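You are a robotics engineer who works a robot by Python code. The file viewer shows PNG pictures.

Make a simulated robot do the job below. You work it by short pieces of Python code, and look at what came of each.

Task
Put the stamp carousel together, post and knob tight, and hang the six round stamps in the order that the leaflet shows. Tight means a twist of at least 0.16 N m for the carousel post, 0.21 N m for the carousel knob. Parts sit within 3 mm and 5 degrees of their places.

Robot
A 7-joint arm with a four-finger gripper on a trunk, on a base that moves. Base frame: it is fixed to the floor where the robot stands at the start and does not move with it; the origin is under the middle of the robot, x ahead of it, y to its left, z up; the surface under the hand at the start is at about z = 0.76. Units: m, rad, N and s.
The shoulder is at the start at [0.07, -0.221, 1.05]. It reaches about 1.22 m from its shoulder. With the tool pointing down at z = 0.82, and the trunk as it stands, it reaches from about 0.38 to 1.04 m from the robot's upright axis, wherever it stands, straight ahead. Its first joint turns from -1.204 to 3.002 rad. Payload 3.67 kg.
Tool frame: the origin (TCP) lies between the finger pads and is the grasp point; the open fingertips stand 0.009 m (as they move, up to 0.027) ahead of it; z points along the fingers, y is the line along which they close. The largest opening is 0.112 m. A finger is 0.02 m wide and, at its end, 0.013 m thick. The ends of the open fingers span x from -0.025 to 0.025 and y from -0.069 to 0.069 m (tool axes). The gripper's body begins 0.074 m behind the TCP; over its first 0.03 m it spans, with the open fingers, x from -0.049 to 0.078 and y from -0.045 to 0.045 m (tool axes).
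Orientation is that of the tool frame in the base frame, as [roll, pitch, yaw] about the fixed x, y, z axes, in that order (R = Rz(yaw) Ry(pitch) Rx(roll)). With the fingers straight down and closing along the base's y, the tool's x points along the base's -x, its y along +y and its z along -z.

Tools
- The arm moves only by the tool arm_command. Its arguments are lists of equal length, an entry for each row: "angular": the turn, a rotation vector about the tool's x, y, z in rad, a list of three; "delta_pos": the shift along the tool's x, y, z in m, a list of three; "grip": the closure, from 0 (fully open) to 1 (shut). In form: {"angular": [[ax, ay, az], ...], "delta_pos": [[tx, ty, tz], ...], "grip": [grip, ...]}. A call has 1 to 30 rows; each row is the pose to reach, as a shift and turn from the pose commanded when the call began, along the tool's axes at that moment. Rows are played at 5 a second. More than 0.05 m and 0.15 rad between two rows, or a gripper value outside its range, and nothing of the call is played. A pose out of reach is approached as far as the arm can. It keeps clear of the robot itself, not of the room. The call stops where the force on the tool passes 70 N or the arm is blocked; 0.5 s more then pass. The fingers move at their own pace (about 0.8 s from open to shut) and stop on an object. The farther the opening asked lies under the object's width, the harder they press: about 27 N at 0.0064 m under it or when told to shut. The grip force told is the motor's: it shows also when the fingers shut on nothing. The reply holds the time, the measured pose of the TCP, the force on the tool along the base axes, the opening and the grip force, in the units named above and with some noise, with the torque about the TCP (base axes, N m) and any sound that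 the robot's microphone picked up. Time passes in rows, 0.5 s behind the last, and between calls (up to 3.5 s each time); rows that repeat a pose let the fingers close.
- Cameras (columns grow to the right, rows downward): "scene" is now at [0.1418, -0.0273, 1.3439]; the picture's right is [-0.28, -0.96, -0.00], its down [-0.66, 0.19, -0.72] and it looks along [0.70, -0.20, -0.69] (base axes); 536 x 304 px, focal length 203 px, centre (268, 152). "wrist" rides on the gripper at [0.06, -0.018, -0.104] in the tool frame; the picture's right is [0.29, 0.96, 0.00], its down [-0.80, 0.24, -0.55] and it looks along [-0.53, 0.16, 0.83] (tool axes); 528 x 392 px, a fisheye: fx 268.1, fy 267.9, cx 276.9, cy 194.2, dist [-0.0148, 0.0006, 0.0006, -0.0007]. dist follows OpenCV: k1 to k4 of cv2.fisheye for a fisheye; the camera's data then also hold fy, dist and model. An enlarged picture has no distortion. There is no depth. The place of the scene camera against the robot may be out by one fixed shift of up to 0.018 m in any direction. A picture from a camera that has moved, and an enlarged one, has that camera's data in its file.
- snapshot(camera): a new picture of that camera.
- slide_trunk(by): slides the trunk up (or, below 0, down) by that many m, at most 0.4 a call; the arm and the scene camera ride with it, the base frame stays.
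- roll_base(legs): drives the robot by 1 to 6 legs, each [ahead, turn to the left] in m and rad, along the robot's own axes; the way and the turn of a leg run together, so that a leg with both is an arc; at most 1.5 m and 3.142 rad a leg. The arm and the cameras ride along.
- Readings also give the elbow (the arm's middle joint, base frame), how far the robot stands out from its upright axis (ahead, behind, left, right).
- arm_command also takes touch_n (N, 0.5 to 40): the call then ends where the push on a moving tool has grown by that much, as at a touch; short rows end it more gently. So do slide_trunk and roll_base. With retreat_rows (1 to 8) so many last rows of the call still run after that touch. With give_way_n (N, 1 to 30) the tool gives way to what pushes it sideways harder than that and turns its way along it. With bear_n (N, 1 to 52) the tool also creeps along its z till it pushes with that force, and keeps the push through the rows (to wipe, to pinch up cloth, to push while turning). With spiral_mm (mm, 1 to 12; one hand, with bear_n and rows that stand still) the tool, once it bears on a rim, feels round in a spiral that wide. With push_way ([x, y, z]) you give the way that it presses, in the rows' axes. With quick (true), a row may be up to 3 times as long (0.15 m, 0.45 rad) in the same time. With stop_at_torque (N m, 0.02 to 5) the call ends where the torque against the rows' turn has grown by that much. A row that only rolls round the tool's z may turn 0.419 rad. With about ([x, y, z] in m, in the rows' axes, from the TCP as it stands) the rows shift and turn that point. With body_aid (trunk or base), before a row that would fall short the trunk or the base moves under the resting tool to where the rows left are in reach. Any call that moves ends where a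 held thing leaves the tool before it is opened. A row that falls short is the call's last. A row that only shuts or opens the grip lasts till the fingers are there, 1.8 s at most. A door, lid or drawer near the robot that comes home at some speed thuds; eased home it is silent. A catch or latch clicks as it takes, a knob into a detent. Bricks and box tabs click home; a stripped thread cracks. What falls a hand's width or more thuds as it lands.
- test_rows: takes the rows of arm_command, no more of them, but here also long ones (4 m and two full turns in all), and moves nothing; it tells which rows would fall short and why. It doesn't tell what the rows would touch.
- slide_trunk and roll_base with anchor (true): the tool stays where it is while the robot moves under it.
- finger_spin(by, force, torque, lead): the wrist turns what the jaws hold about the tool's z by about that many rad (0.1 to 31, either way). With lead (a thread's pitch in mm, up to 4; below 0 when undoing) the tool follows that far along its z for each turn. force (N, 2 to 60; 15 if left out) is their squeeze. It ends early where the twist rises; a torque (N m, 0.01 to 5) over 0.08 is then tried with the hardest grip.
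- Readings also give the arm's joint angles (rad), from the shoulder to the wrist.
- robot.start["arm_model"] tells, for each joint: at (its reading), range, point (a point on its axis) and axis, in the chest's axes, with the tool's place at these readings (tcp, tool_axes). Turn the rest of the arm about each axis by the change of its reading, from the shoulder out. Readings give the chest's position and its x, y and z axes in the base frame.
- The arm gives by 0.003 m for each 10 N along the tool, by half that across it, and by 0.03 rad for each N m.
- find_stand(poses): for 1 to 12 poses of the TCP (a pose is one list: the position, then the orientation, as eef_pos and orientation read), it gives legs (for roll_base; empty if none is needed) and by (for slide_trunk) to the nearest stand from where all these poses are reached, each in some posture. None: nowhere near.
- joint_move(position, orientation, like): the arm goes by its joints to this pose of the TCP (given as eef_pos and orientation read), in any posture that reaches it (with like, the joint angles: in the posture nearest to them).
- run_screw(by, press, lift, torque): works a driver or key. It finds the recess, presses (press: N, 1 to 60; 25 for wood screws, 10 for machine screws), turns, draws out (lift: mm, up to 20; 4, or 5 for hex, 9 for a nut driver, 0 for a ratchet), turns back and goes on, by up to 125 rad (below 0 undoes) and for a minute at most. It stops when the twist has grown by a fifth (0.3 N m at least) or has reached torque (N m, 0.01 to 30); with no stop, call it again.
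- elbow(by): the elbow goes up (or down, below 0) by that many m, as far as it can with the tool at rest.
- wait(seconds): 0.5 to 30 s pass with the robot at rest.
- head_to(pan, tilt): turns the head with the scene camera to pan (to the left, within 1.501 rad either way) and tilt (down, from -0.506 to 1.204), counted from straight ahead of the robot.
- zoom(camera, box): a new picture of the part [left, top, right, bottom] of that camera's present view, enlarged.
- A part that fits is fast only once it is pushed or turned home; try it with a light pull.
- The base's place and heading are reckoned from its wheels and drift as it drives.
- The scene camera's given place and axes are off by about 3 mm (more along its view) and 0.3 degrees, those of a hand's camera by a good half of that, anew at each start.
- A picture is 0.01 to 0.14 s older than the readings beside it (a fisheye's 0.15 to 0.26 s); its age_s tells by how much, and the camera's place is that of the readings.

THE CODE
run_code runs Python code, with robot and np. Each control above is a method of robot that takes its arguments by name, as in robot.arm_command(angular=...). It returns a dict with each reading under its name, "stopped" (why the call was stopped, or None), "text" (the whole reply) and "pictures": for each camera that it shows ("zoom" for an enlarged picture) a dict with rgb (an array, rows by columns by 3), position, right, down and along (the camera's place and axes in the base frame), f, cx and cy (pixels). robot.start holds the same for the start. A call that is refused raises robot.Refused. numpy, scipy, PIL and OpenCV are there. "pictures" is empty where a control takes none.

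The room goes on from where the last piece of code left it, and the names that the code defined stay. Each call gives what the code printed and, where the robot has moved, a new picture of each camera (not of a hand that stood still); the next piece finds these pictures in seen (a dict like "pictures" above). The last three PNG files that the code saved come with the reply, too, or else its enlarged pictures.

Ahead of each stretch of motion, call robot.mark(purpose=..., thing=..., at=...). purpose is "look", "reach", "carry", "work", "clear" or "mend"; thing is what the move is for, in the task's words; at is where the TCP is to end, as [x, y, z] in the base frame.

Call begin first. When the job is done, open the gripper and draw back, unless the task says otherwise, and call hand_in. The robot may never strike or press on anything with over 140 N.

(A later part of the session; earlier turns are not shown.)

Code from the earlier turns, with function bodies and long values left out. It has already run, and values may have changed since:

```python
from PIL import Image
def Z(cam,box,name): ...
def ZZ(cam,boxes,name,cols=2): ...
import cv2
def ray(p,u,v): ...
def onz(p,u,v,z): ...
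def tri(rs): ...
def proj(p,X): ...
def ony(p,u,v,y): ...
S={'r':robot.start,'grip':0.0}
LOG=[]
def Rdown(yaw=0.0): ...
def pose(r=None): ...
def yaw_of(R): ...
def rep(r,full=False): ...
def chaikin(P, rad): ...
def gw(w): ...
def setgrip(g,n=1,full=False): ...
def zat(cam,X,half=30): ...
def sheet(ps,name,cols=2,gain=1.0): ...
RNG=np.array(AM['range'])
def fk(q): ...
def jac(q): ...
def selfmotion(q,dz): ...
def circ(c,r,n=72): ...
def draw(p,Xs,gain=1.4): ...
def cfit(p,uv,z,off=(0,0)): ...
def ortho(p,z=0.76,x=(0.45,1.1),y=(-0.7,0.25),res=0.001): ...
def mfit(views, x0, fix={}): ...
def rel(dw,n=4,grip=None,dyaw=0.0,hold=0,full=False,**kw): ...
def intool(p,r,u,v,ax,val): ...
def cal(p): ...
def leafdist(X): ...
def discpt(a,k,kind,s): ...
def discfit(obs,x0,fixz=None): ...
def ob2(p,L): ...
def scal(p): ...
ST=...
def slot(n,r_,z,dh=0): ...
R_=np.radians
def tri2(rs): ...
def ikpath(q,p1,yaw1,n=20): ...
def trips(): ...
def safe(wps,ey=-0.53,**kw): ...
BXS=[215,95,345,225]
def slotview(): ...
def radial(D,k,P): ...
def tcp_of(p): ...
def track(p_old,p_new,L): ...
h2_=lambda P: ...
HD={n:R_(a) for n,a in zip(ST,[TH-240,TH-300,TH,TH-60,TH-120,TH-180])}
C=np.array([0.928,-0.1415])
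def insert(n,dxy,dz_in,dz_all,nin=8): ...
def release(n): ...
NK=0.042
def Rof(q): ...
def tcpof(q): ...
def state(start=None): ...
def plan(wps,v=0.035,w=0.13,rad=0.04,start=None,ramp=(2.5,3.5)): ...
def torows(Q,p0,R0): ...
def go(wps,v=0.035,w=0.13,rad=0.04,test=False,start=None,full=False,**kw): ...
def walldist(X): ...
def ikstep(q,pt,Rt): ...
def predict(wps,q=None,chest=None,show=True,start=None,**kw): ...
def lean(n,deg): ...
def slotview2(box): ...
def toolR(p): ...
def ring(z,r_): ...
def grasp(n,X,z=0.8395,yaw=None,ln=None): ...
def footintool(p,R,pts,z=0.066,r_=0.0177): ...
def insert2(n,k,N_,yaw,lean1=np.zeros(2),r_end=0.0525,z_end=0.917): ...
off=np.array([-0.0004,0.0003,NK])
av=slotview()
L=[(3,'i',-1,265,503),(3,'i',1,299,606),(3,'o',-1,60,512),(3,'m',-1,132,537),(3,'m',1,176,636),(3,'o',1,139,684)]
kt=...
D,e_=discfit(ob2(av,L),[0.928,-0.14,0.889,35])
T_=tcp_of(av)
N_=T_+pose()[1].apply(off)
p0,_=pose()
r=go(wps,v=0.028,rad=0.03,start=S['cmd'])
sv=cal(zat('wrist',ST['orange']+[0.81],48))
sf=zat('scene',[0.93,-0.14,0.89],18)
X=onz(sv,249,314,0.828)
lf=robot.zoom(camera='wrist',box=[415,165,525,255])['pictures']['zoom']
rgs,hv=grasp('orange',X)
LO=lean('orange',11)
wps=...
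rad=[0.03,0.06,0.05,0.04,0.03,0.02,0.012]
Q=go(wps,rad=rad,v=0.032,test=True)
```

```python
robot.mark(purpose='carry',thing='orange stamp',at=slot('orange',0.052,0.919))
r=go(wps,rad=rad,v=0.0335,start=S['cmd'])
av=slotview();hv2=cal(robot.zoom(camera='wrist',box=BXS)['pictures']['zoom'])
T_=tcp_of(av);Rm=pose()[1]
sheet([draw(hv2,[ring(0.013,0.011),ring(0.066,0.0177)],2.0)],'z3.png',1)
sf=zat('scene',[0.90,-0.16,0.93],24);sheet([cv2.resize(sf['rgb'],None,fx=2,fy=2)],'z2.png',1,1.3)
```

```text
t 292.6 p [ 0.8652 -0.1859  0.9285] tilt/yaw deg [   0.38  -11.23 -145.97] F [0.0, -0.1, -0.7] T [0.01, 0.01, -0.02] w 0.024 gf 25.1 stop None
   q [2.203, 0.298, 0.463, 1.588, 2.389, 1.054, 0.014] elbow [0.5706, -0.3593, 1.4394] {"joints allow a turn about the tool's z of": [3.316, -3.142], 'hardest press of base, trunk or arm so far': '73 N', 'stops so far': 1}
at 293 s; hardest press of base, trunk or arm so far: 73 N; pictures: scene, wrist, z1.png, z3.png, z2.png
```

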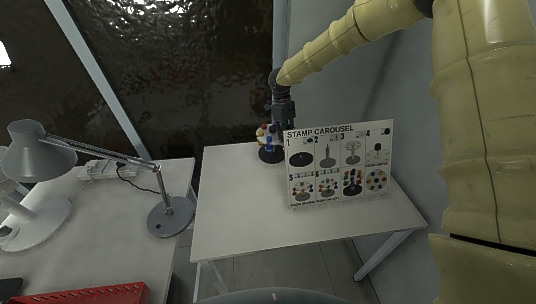

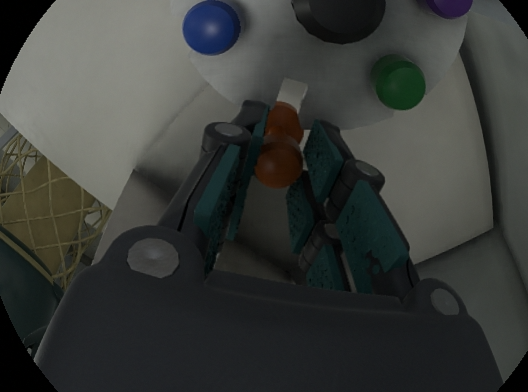

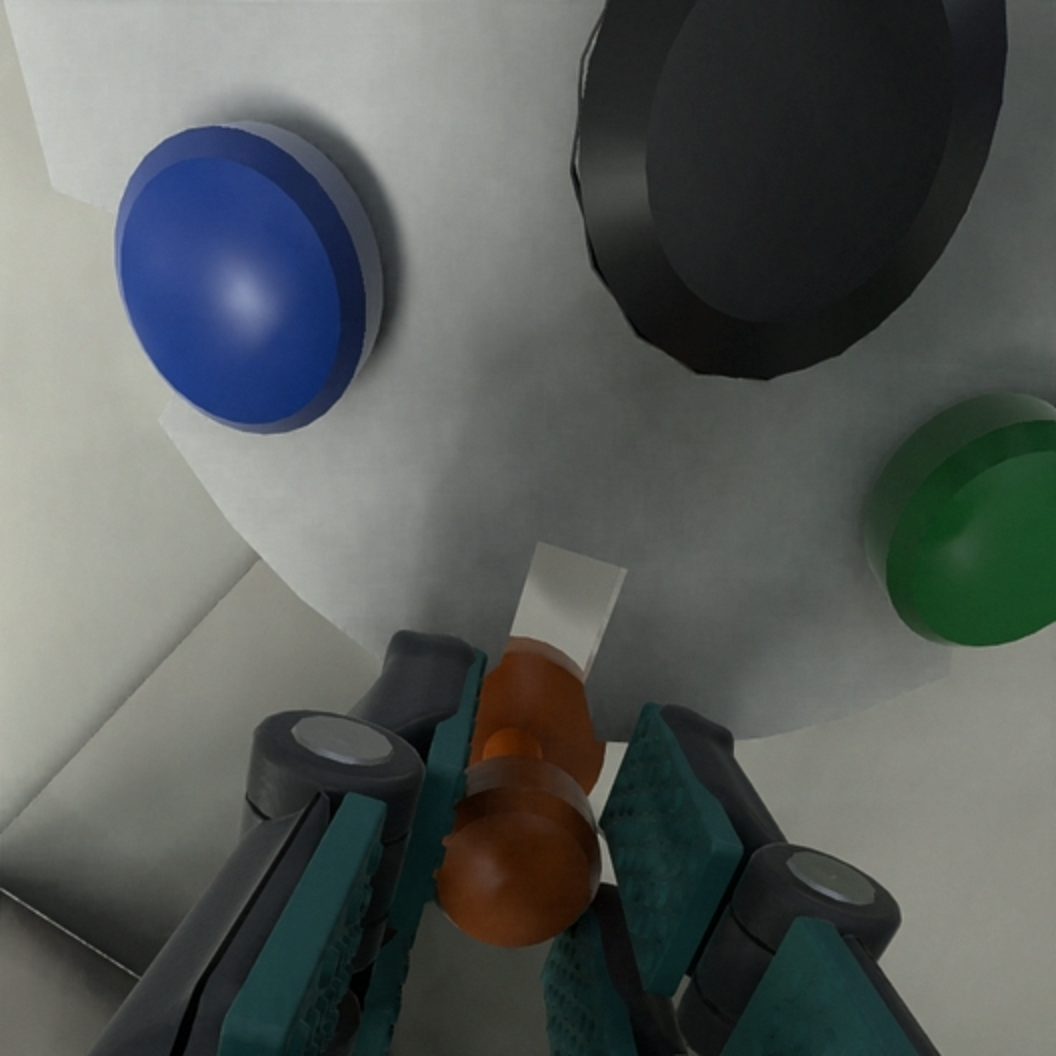

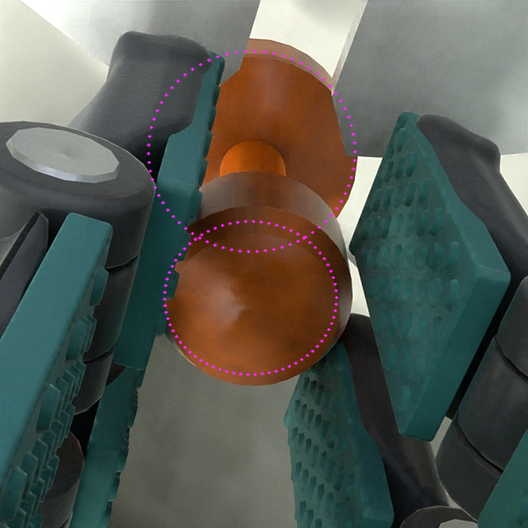

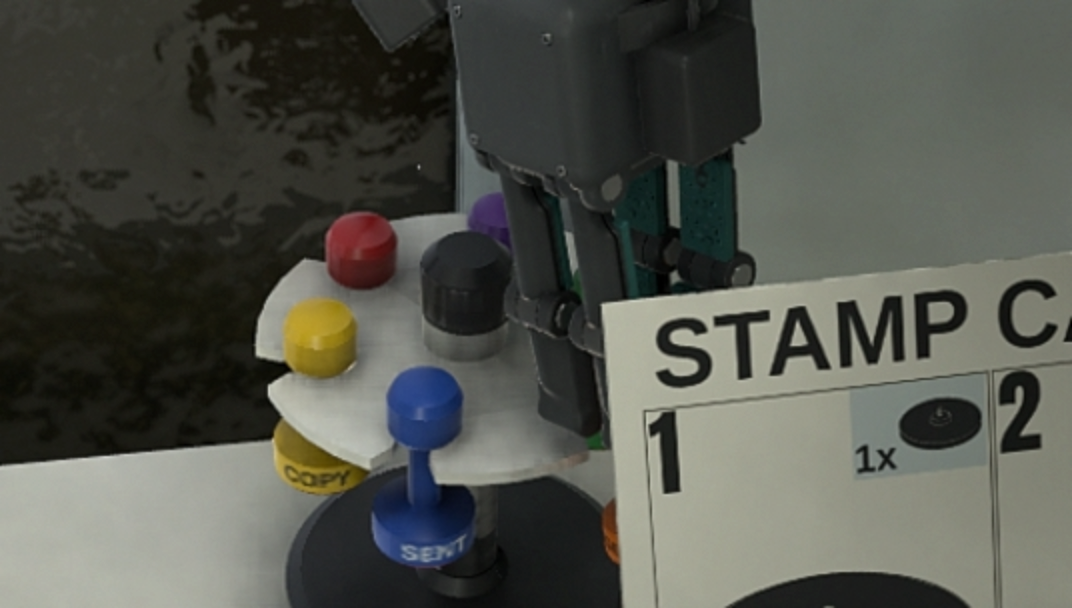

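```python
L=[(3,'i',-1,538,541),(3,'i',1,627,569),(3,'m',1,586,682),(3,'o',1,594,740),(2,'o',-1,52,187),(2,'o',1,159,421),(4,'o',-1,949,674)]
D,e_=discfit(ob2(av,L),[0.928,-0.14,0.889,35]);off=np.array([-0.0005,0.0002,NK]);N_=T_+Rm.apply(off);print(D,e_,radial(D,3,N_)[:2])
def planeview(p,y,s,res=0.00012):
    a=np.array([0.622,0,0.762]);d_=np.array([0.15,0,0.262]);d_/=np.linalg.norm(d_)
    ss=np.arange(s[1],s[0],-res);ys=np.arange(y[1],y[0],-res);S_,Y_=np.meshgrid(ss,ys,indexing='ij')
    P=a+S_.ravel()[:,None]*d_+Y_.ravel()[:,None]*np.array([0,1,0]);uv=proj(p,P).astype(np.float32)
    return cv2.remap(p['rgb'],uv[:,0].reshape(S_.shape),uv[:,1].reshape(S_.shape),cv2.INTER_CUBIC)
lz=zat('scene',[0.66,-0.515,0.825],17)
sheet([planeview(scal(lz),(-0.58,-0.455),(0.0,0.125))],'z1.png',1,1.6)
sheet([planeview(cal(lf),(-0.58,-0.455),(0.0,0.125))],'z2.png',1,2.0)
```

```text
[ 0.9292 -0.1424  0.8893 34.5837] 2.0 (np.float64(0.0876849874650991), np.float64(0.001634195265160787))
at 293 s; hardest press of base, trunk or arm so far: 73 N; pictures: z1.png, z2.png
```

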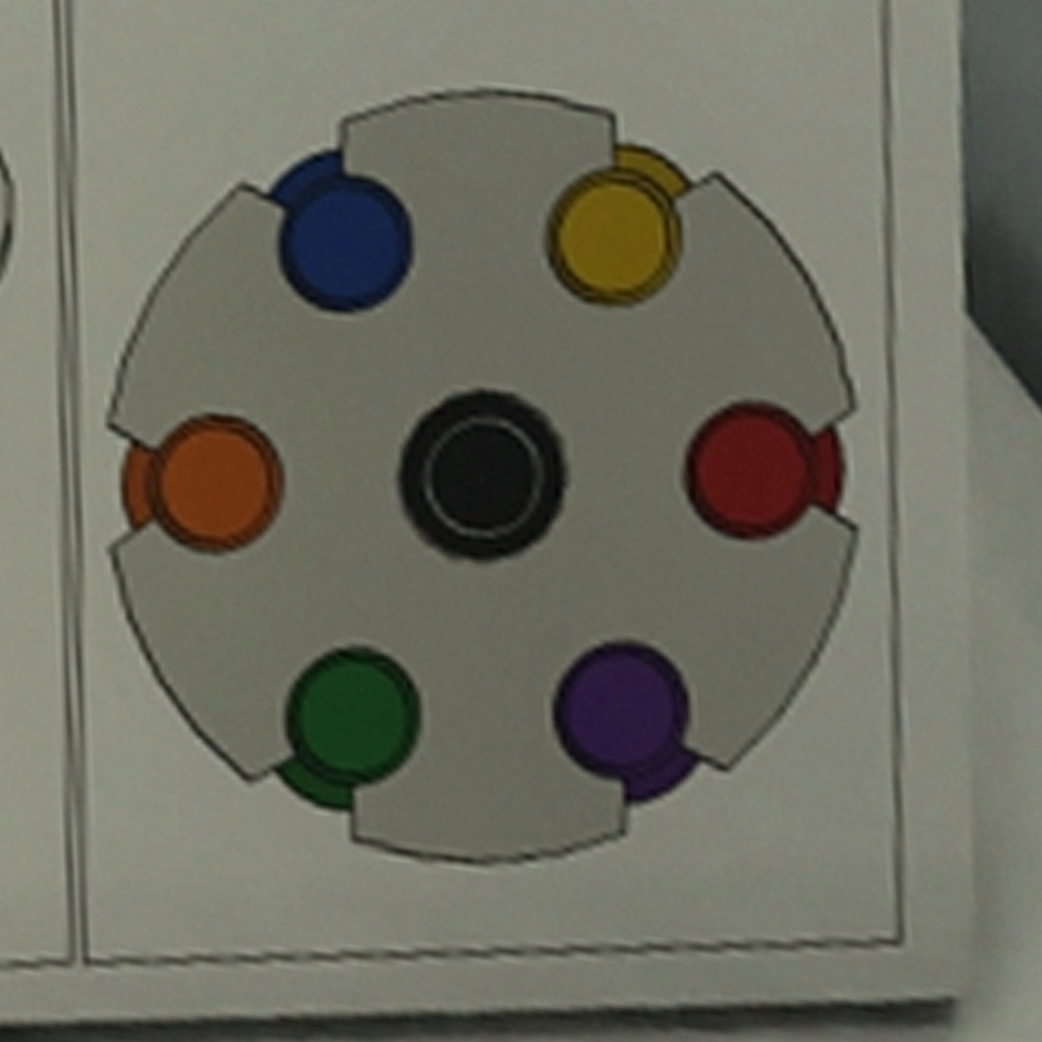

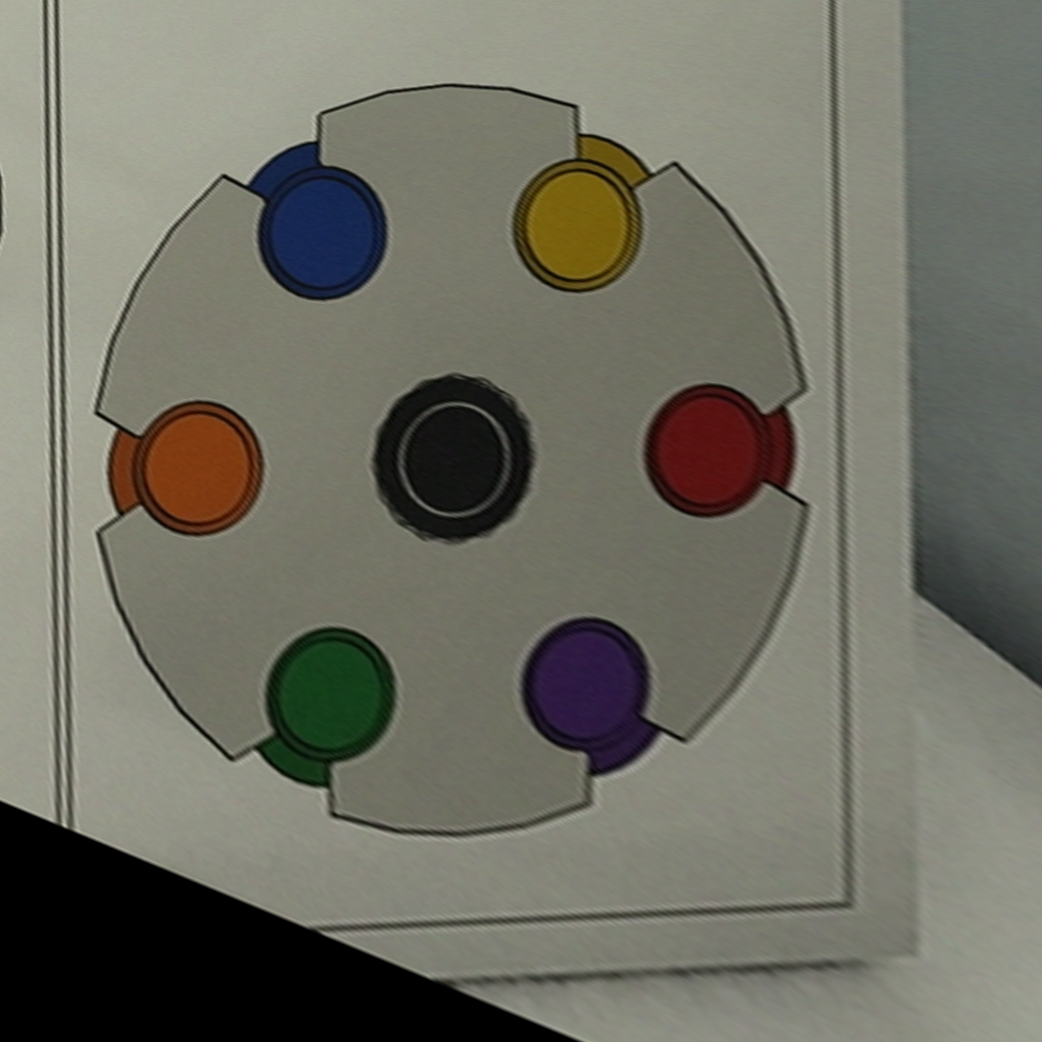

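```python
r=insert2('orange',3,N_,HD['orange'],z_end=0.916)
av=slotview()
sf=zat('scene',[0.90,-0.16,0.93],24);sheet([cv2.resize(sf['rgb'],None,fx=2,fy=2)],'z2.png',1,1.3)
```

```text
t 295.7 p [ 0.8866 -0.17    0.919 ] tilt/yaw deg [  -0.03   -0.29 -145.91] F [0.7, 0.9, -0.4] T [0.0, -0.02, -0.02] w 0.0238 gf 25.0 stop stopped in row 13: the force on the tool changed by as much as was asked; the commanded pose now lies on the row's line, as far along as the tool got
   q [2.206, 0.33, 0.471, 1.627, 2.346, 0.853, 0.044] elbow [0.5674, -0.3744, 1.4371] {"joints allow a turn about the tool's z of": [3.316, -3.316], 'hardest press of base, trunk or arm so far': '73 N', 'stops so far': 1, 'stopped in row 13': "the force on the tool changed by as much as was asked; the commanded pose now lies on the row's line, as far along as the tool got"}
at 296 s; hardest press of base, trunk or arm so far: 73 N; pictures: scene, wrist, z1.png, z2.png
```

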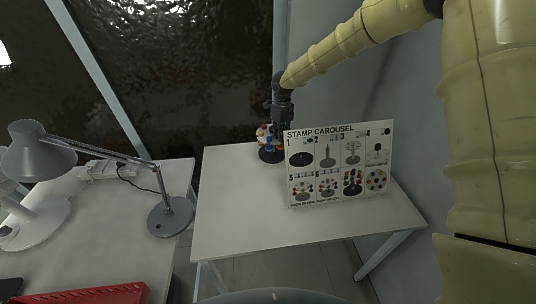

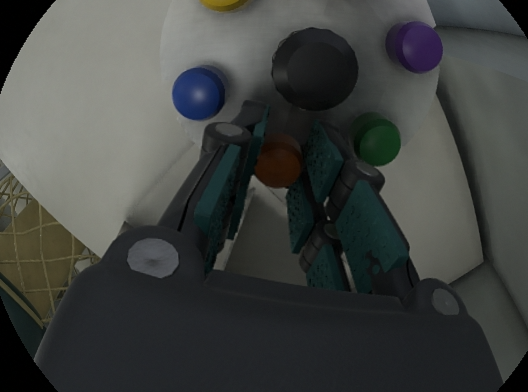

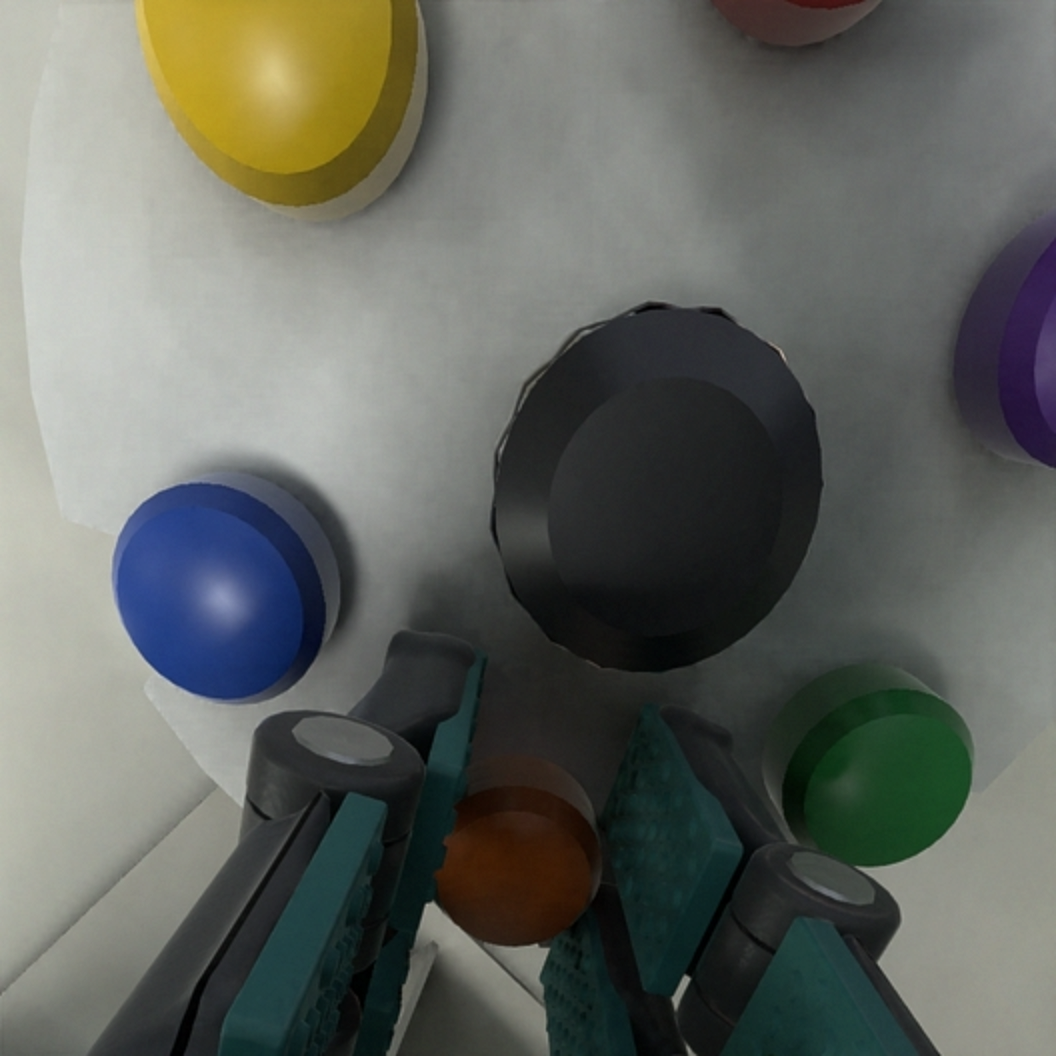

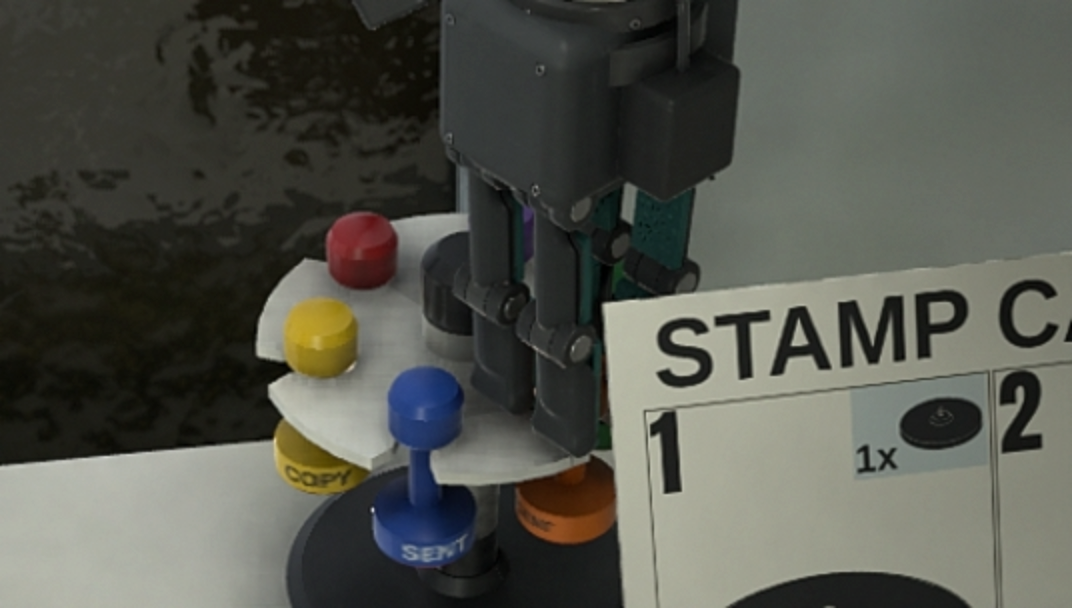

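```python
r=release('orange');p0,_=pose()
wps=[([p0[0],p0[1],0.985],None),([p0[0]+0.01,p0[1]+0.005,1.07],None,0.0)]
safe(wps)
robot.mark(purpose='clear',thing='stamp carousel',at=[p0[0]+0.01,p0[1]+0.005,1.07])
r=go(wps,v=0.028,rad=0.01)
av=slotview2([200,5,370,155])
sf=zat('scene',[0.93,-0.14,0.86],20);sheet([cv2.resize(sf['rgb'],None,fx=2,fy=2)],'z2.png',1,1.4)
```

```text
t 296.2 p [ 0.8855 -0.17    0.918 ] tilt/yaw deg [  -0.09   -0.29 -145.91] F [0.7, -0.1, 0.1] T [0.0, -0.02, 0.01] w 0.0307 gf 0.0 stop None
   q [2.206, 0.328, 0.471, 1.628, 2.346, 0.852, 0.045] elbow [0.5674, -0.3744, 1.4371] {'mean force': [-0.09, 0.26, 0.37], "joints allow a turn about the tool's z of": [3.316, -3.316], 'hardest press of base, trunk or arm so far': '73 N', 'stops so far': 1}
  pred n 8 q [2.33 0.39 0.59 1.57 2.37 1.1  0.03] elbow [ 0.523 -0.4    1.486] | min elbow y -0.400 forearm-leaf 0.104 hand-leaf 0.053 joint margin 0.00 hand-wall 0.093 wrist-wall 0.091 |q6| 0.86 -xmax -0.965
t 298.4 p [ 0.8968 -0.1652  1.072 ] tilt/yaw deg [   0.09    0.   -145.97] F [-0.7, -0.2, 0.9] T [-0.01, 0.03, 0.02] w 0.112 gf 0.1 stop None
   q [2.356, 0.36, 0.548, 1.573, 2.417, 1.075, -0.003] elbow [0.5207, -0.3874, 1.4992] {"joints allow a turn about the tool's z of": [3.316, -3.142], 'hardest press of base, trunk or arm so far': '73 N', 'stops so far': 1}
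at 298 s; hardest press of base, trunk or arm so far: 73 N; pictures: scene, wrist, z1.png, z2.png
```

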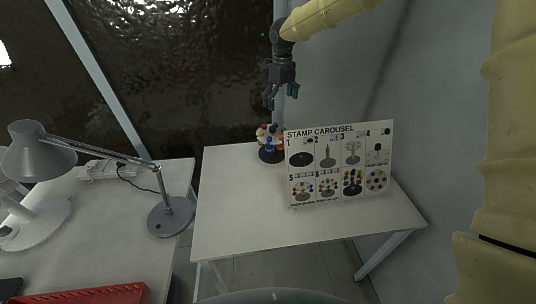

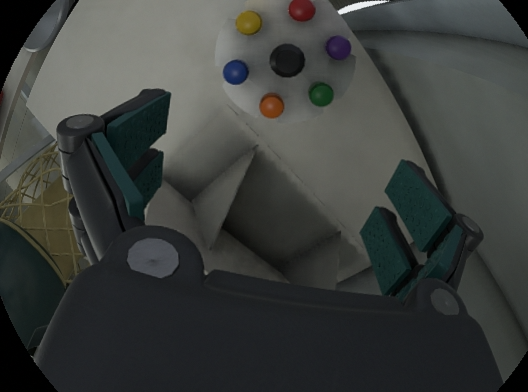

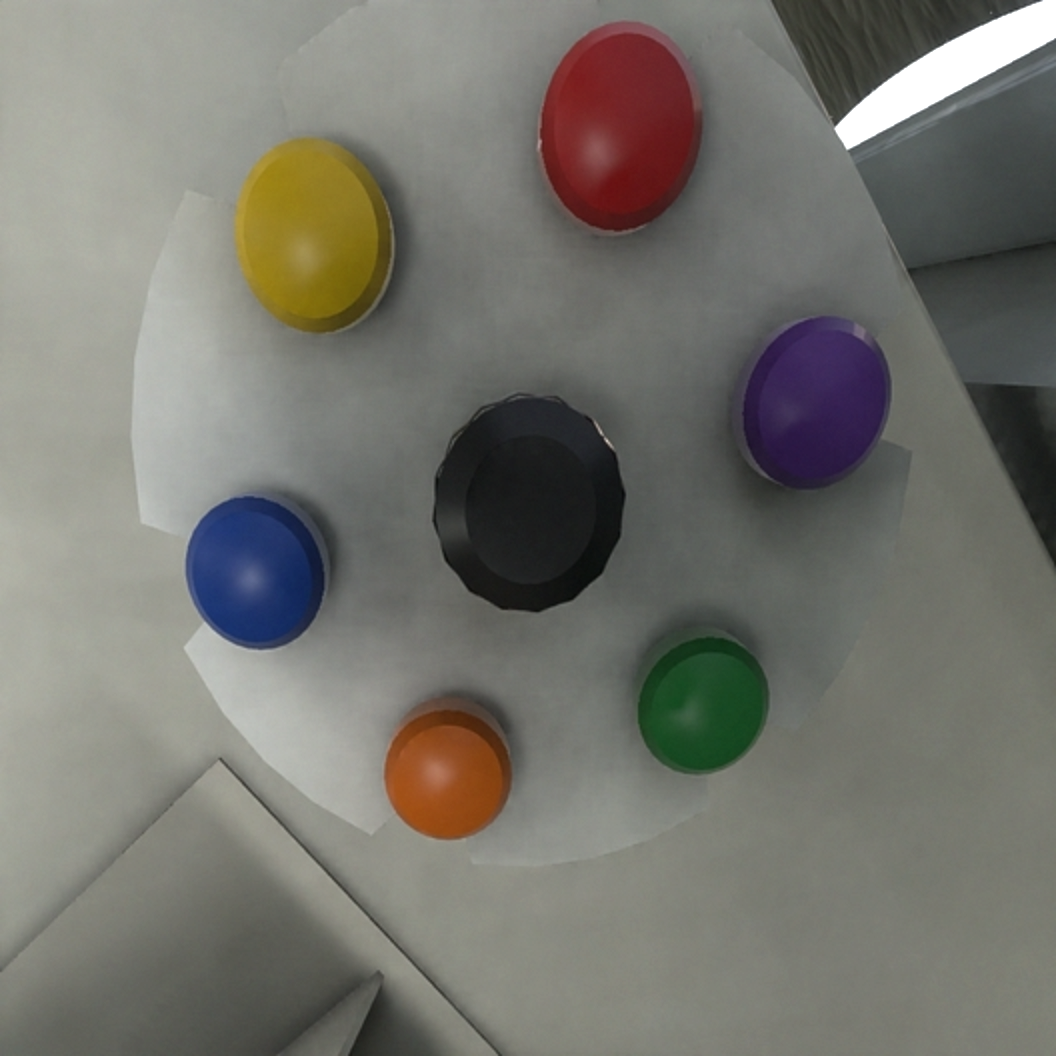

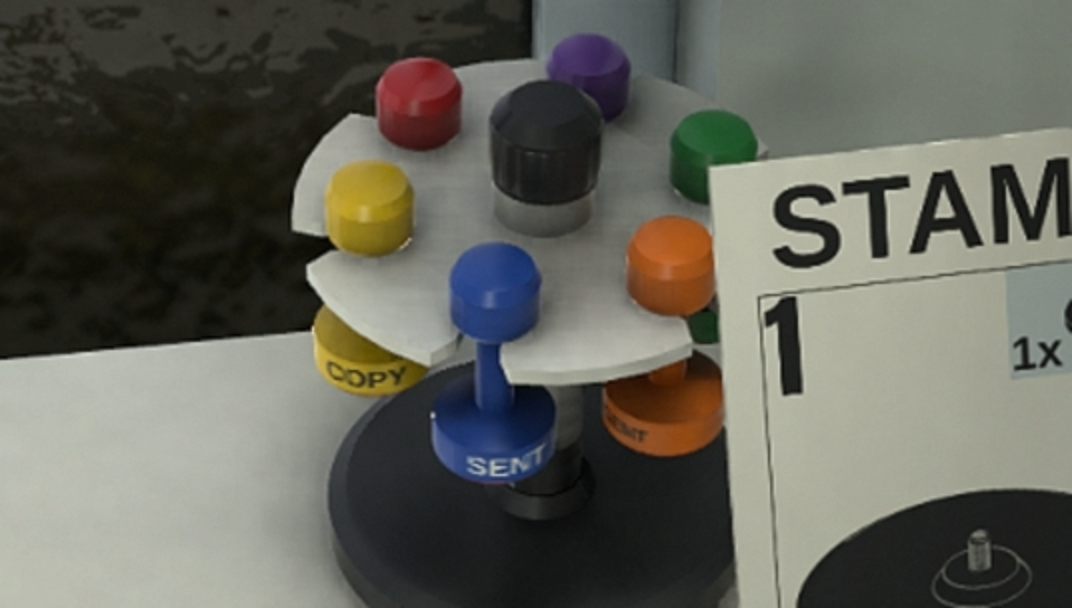

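```python
L=[(1,'o',1,188,190),(1,'o',-1,281,66),(2,'o',-1,141,522),(2,'o',1,185,648),(3,'o',-1,372,835),(3,'o',1,472,862),(5,'o',-1,912,452),(0,'o',-1,737,30)]
D,e_=discfit(ob2(av,L),[0.928,-0.14,0.889,35]);print(D,e_)
ok=True;rings=[]
for n,k,u,v in [('blue',2,251,577),('yellow',1,309,229),('red',0,620,122),('purple',5,821,403),('green',4,705,712),('orange',3,447,782)]:
    rr,tt,u_,t_=radial(D,k,onz(av,(u-.5)/2,(v-.5)/2,D[2]+0.018));err=np.hypot(rr-0.0523,tt);print(n,round(rr*1000,1),round(tt*1000,1),'off mm',round(err*1000,1));ok&=err<0.0025
    rings.append(circ(np.r_[D[:2]+0.0523*u_,D[2]+0.018],0.011,40))
sheet([draw(av,rings,1.6)],'z1.png',1)
if ok:
    wps=[([0.86,-0.03,1.10],None),([0.66,0.02,1.10],None)]
    safe(wps)
    robot.mark(purpose='clear',thing='stamp carousel',at=[0.66,0.02,1.10])
    r=go(wps,rad=0.06)
    sf=zat('scene',[0.93,-0.14,0.86],20);sheet([cv2.resize(sf['rgb'],None,fx=2,fy=2)],'z2.png',1,1.4)
```

```text
[ 0.9285 -0.1417  0.8904 33.9598] 3.4
blue 52.4 0.8 off mm 0.8
yellow 53.1 0.3 off mm 0.9
red 53.6 2.3 off mm 2.7
purple 52.4 2.6 off mm 2.6
green 50.9 0.8 off mm 1.6
orange 52.2 0.1 off mm 0.1
at 298 s; hardest press of base, trunk or arm so far: 73 N; pictures: z1.png
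```

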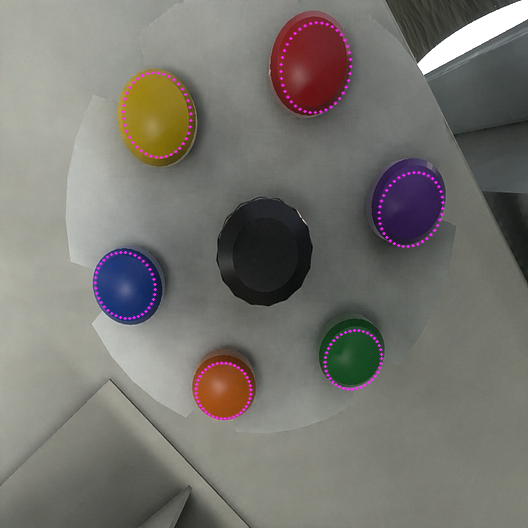

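```python
shots=[cal(robot.zoom(camera='wrist',box=[205,0,365,135])['pictures']['zoom']) for i in range(6)]
pa=dict(shots[0]);pa['rgb']=np.mean([s['rgb'].astype(np.float32) for s in shots],0)
res=0.00016;x0,x1,y0,y1=0.928-0.084,0.928+0.084,-0.1415-0.084,-0.1415+0.084
im=ortho(pa,0.8895,(x0,x1),(y0,y1),res)
g_=im.mean(2);hp=g_-cv2.GaussianBlur(g_,(0,0),12)
Image.fromarray(np.clip(128+hp*14,0,255).astype(np.uint8)).save('z1.png')
im2=ortho(pa,0.8895+0.018,(x0,x1),(y0,y1),res)
Image.fromarray(np.clip(im2*1.8,0,255).astype(np.uint8)).save('z2.png');print(im.shape)
```

```text
(1050, 1050, 3)
at 298 s; hardest press of base, trunk or arm so far: 73 N; pictures: z1.png, z2.png
```

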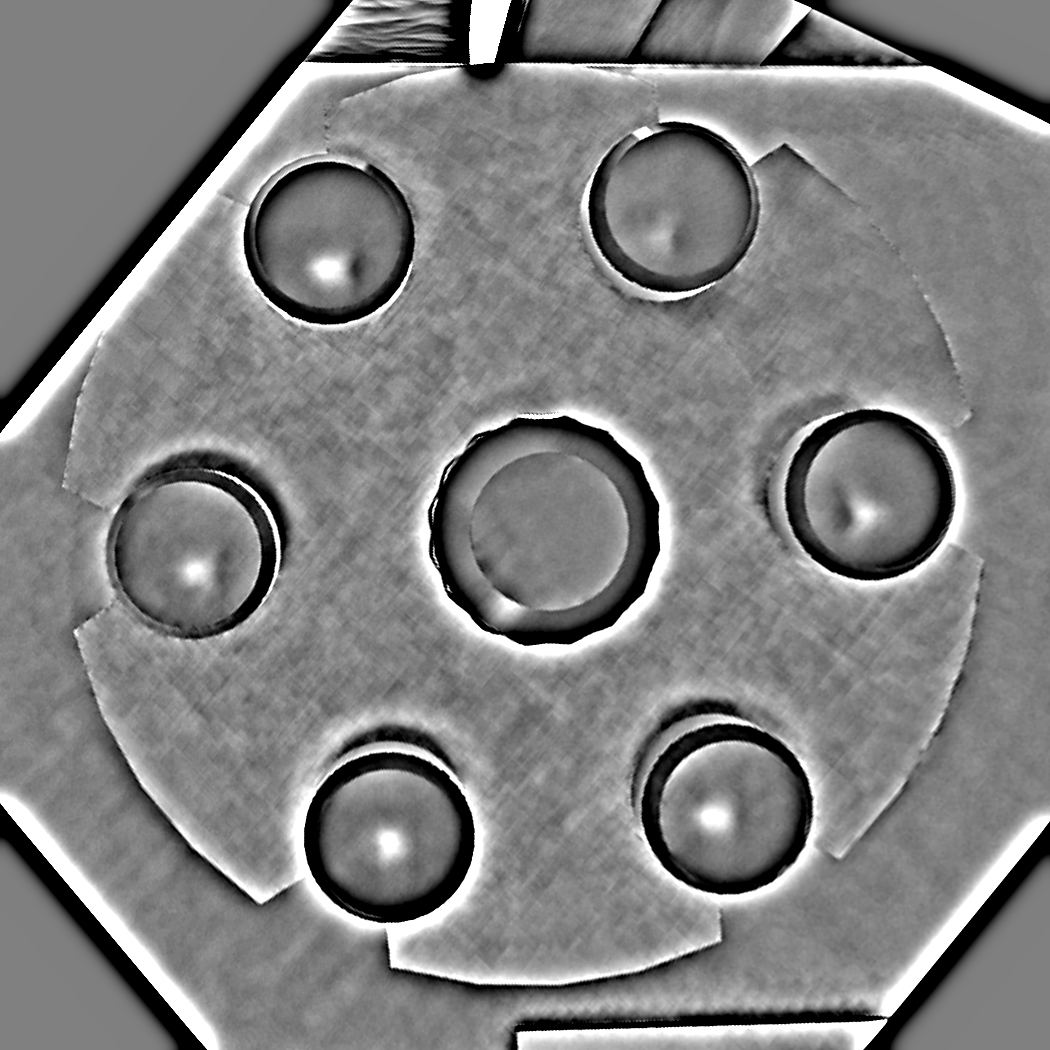

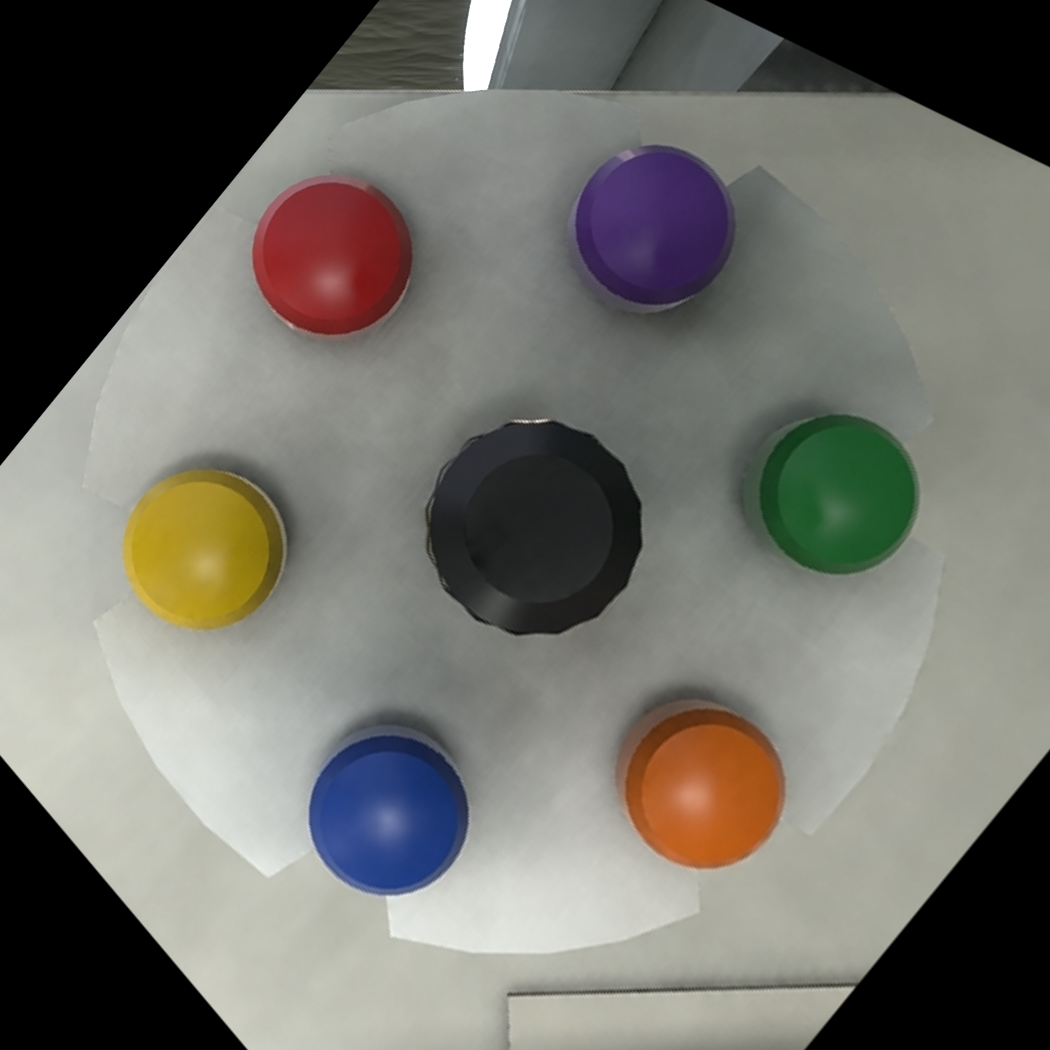

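```python
def w_(u,v,z): return np.array([x1-v*res,y1-u*res,z])
Lc=[(0,-1,330,106),(1,-1,63,486),(1,1,75,632),(2,-1,261,905),(2,1,390,968),(3,-1,721,940),(3,1,840,859),(4,-1,984,560),(4,1,972,415),(5,-1,785,144),(5,1,655,82)]
D,e_=discfit([(pa,k,'o',s,proj(pa,w_(u,v,0.8895))[0]) for k,s,u,v in Lc],[0.928,-0.14,0.889,35]);print(D,e_)
ok=True
for n,k,u,v in [('blue',2,389,820),('yellow',1,201,549),('red',0,331,253),('purple',5,659,223),('green',4,846,494),('orange',3,709,794)]:
    X=onz(pa,*proj(pa,w_(u,v,0.9075))[0],D[2]+0.018)
    rr,tt,u_,t_=radial(D,k,X);err=np.hypot(rr-0.0523,tt);print(n,round(rr*1000,1),round(tt*1000,1),'off mm',round(err*1000,1));ok&=err<0.002
if ok:
    wps=[([0.86,-0.03,1.10],None),([0.66,0.02,1.10],None)]
    safe(wps)
    robot.mark(purpose='clear',thing='stamp carousel',at=[0.66,0.02,1.10])
    r=go(wps,rad=0.06)
    sf=zat('scene',[0.93,-0.14,0.86],20);sheet([cv2.resize(sf['rgb'],None,fx=2,fy=2)],'z2.png',1,1.4)
print([(r_['time_s'],r_['heard']) for r_ in LOG if 'heard' in r_],[(r_['time_s'],k) for r_ in LOG for k in r_ if 'leant' in k])
```

```text
[ 0.9282 -0.1412  0.8904 34.3599] 1.7
blue 51.9 1.1 off mm 1.1
yellow 51.6 0.1 off mm 0.7
red 53.0 1.0 off mm 1.2
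purple 52.6 1.3 off mm 1.4
green 51.6 0.8 off mm 1.1
orange 52.2 0.1 off mm 0.1
  pred n 13 q [2.56 0.26 0.78 2.04 2.42 0.94 0.5 ] elbow [ 0.451 -0.328  1.581] | min elbow y -0.384 forearm-leaf 0.235 hand-leaf 0.076 joint margin -0.05 hand-wall 0.096 wrist-wall 0.094 |q6| 0.94 -xmax -0.963
t 301.2 p [0.6576 0.0194 1.098 ] tilt/yaw deg [   0.09    0.11 -145.97] F [0.2, -0.4, 0.3] T [0.02, -0.01, -0.02] w 0.1117 gf 0.0 stop None
   q [2.566, 0.248, 0.768, 2.053, 2.419, 0.932, 0.499] elbow [0.4485, -0.3215, 1.5851] {"joints allow a turn about the tool's z of": [2.793, -3.84], 'hardest press of base, trunk or arm so far': '73 N', 'stops so far': 1}
[(18.1, 'thud')] [(2.3, 'the forearm leant on something, up to 46 N'), (4.1, 'the forearm leant on something, up to 75 N'), (5.2, 'the forearm leant on something, up to 69 N')]
at 301 s; hardest press of base, trunk or arm so far: 73 N; pictures: scene, wrist, z2.png
```

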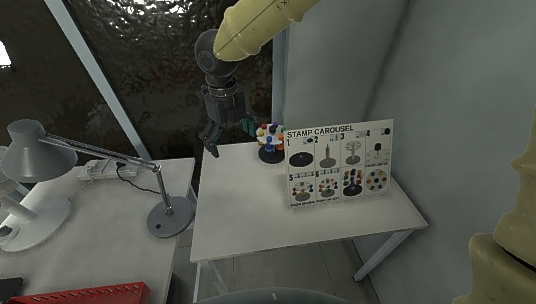

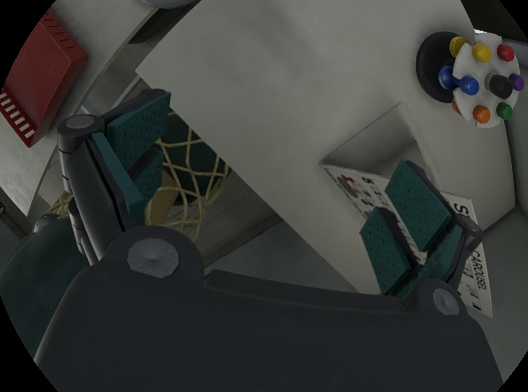

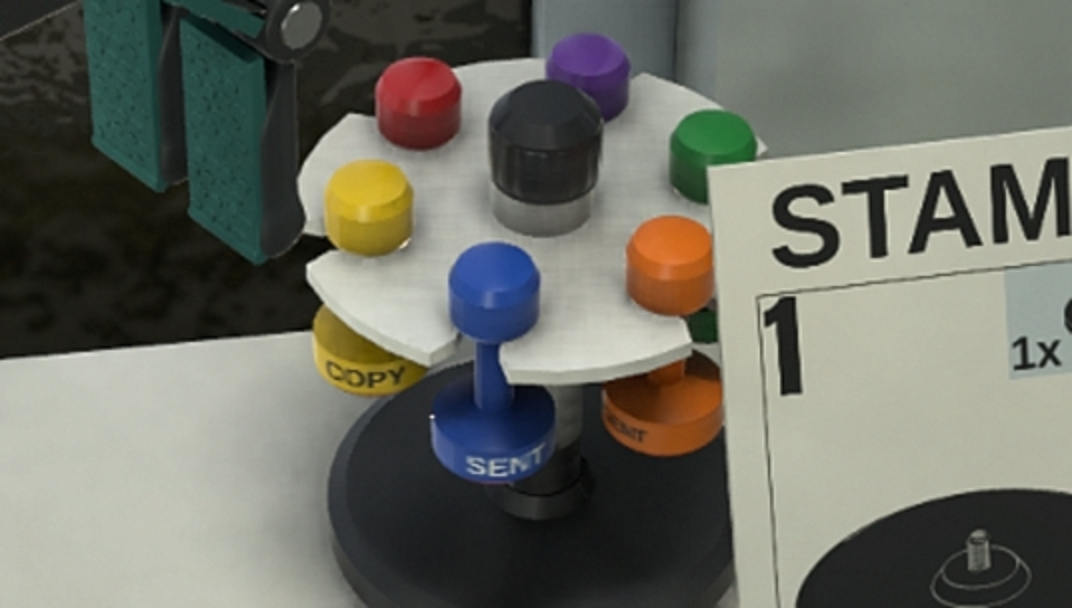

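Request:
hand_in()

```text
Handed in.
```

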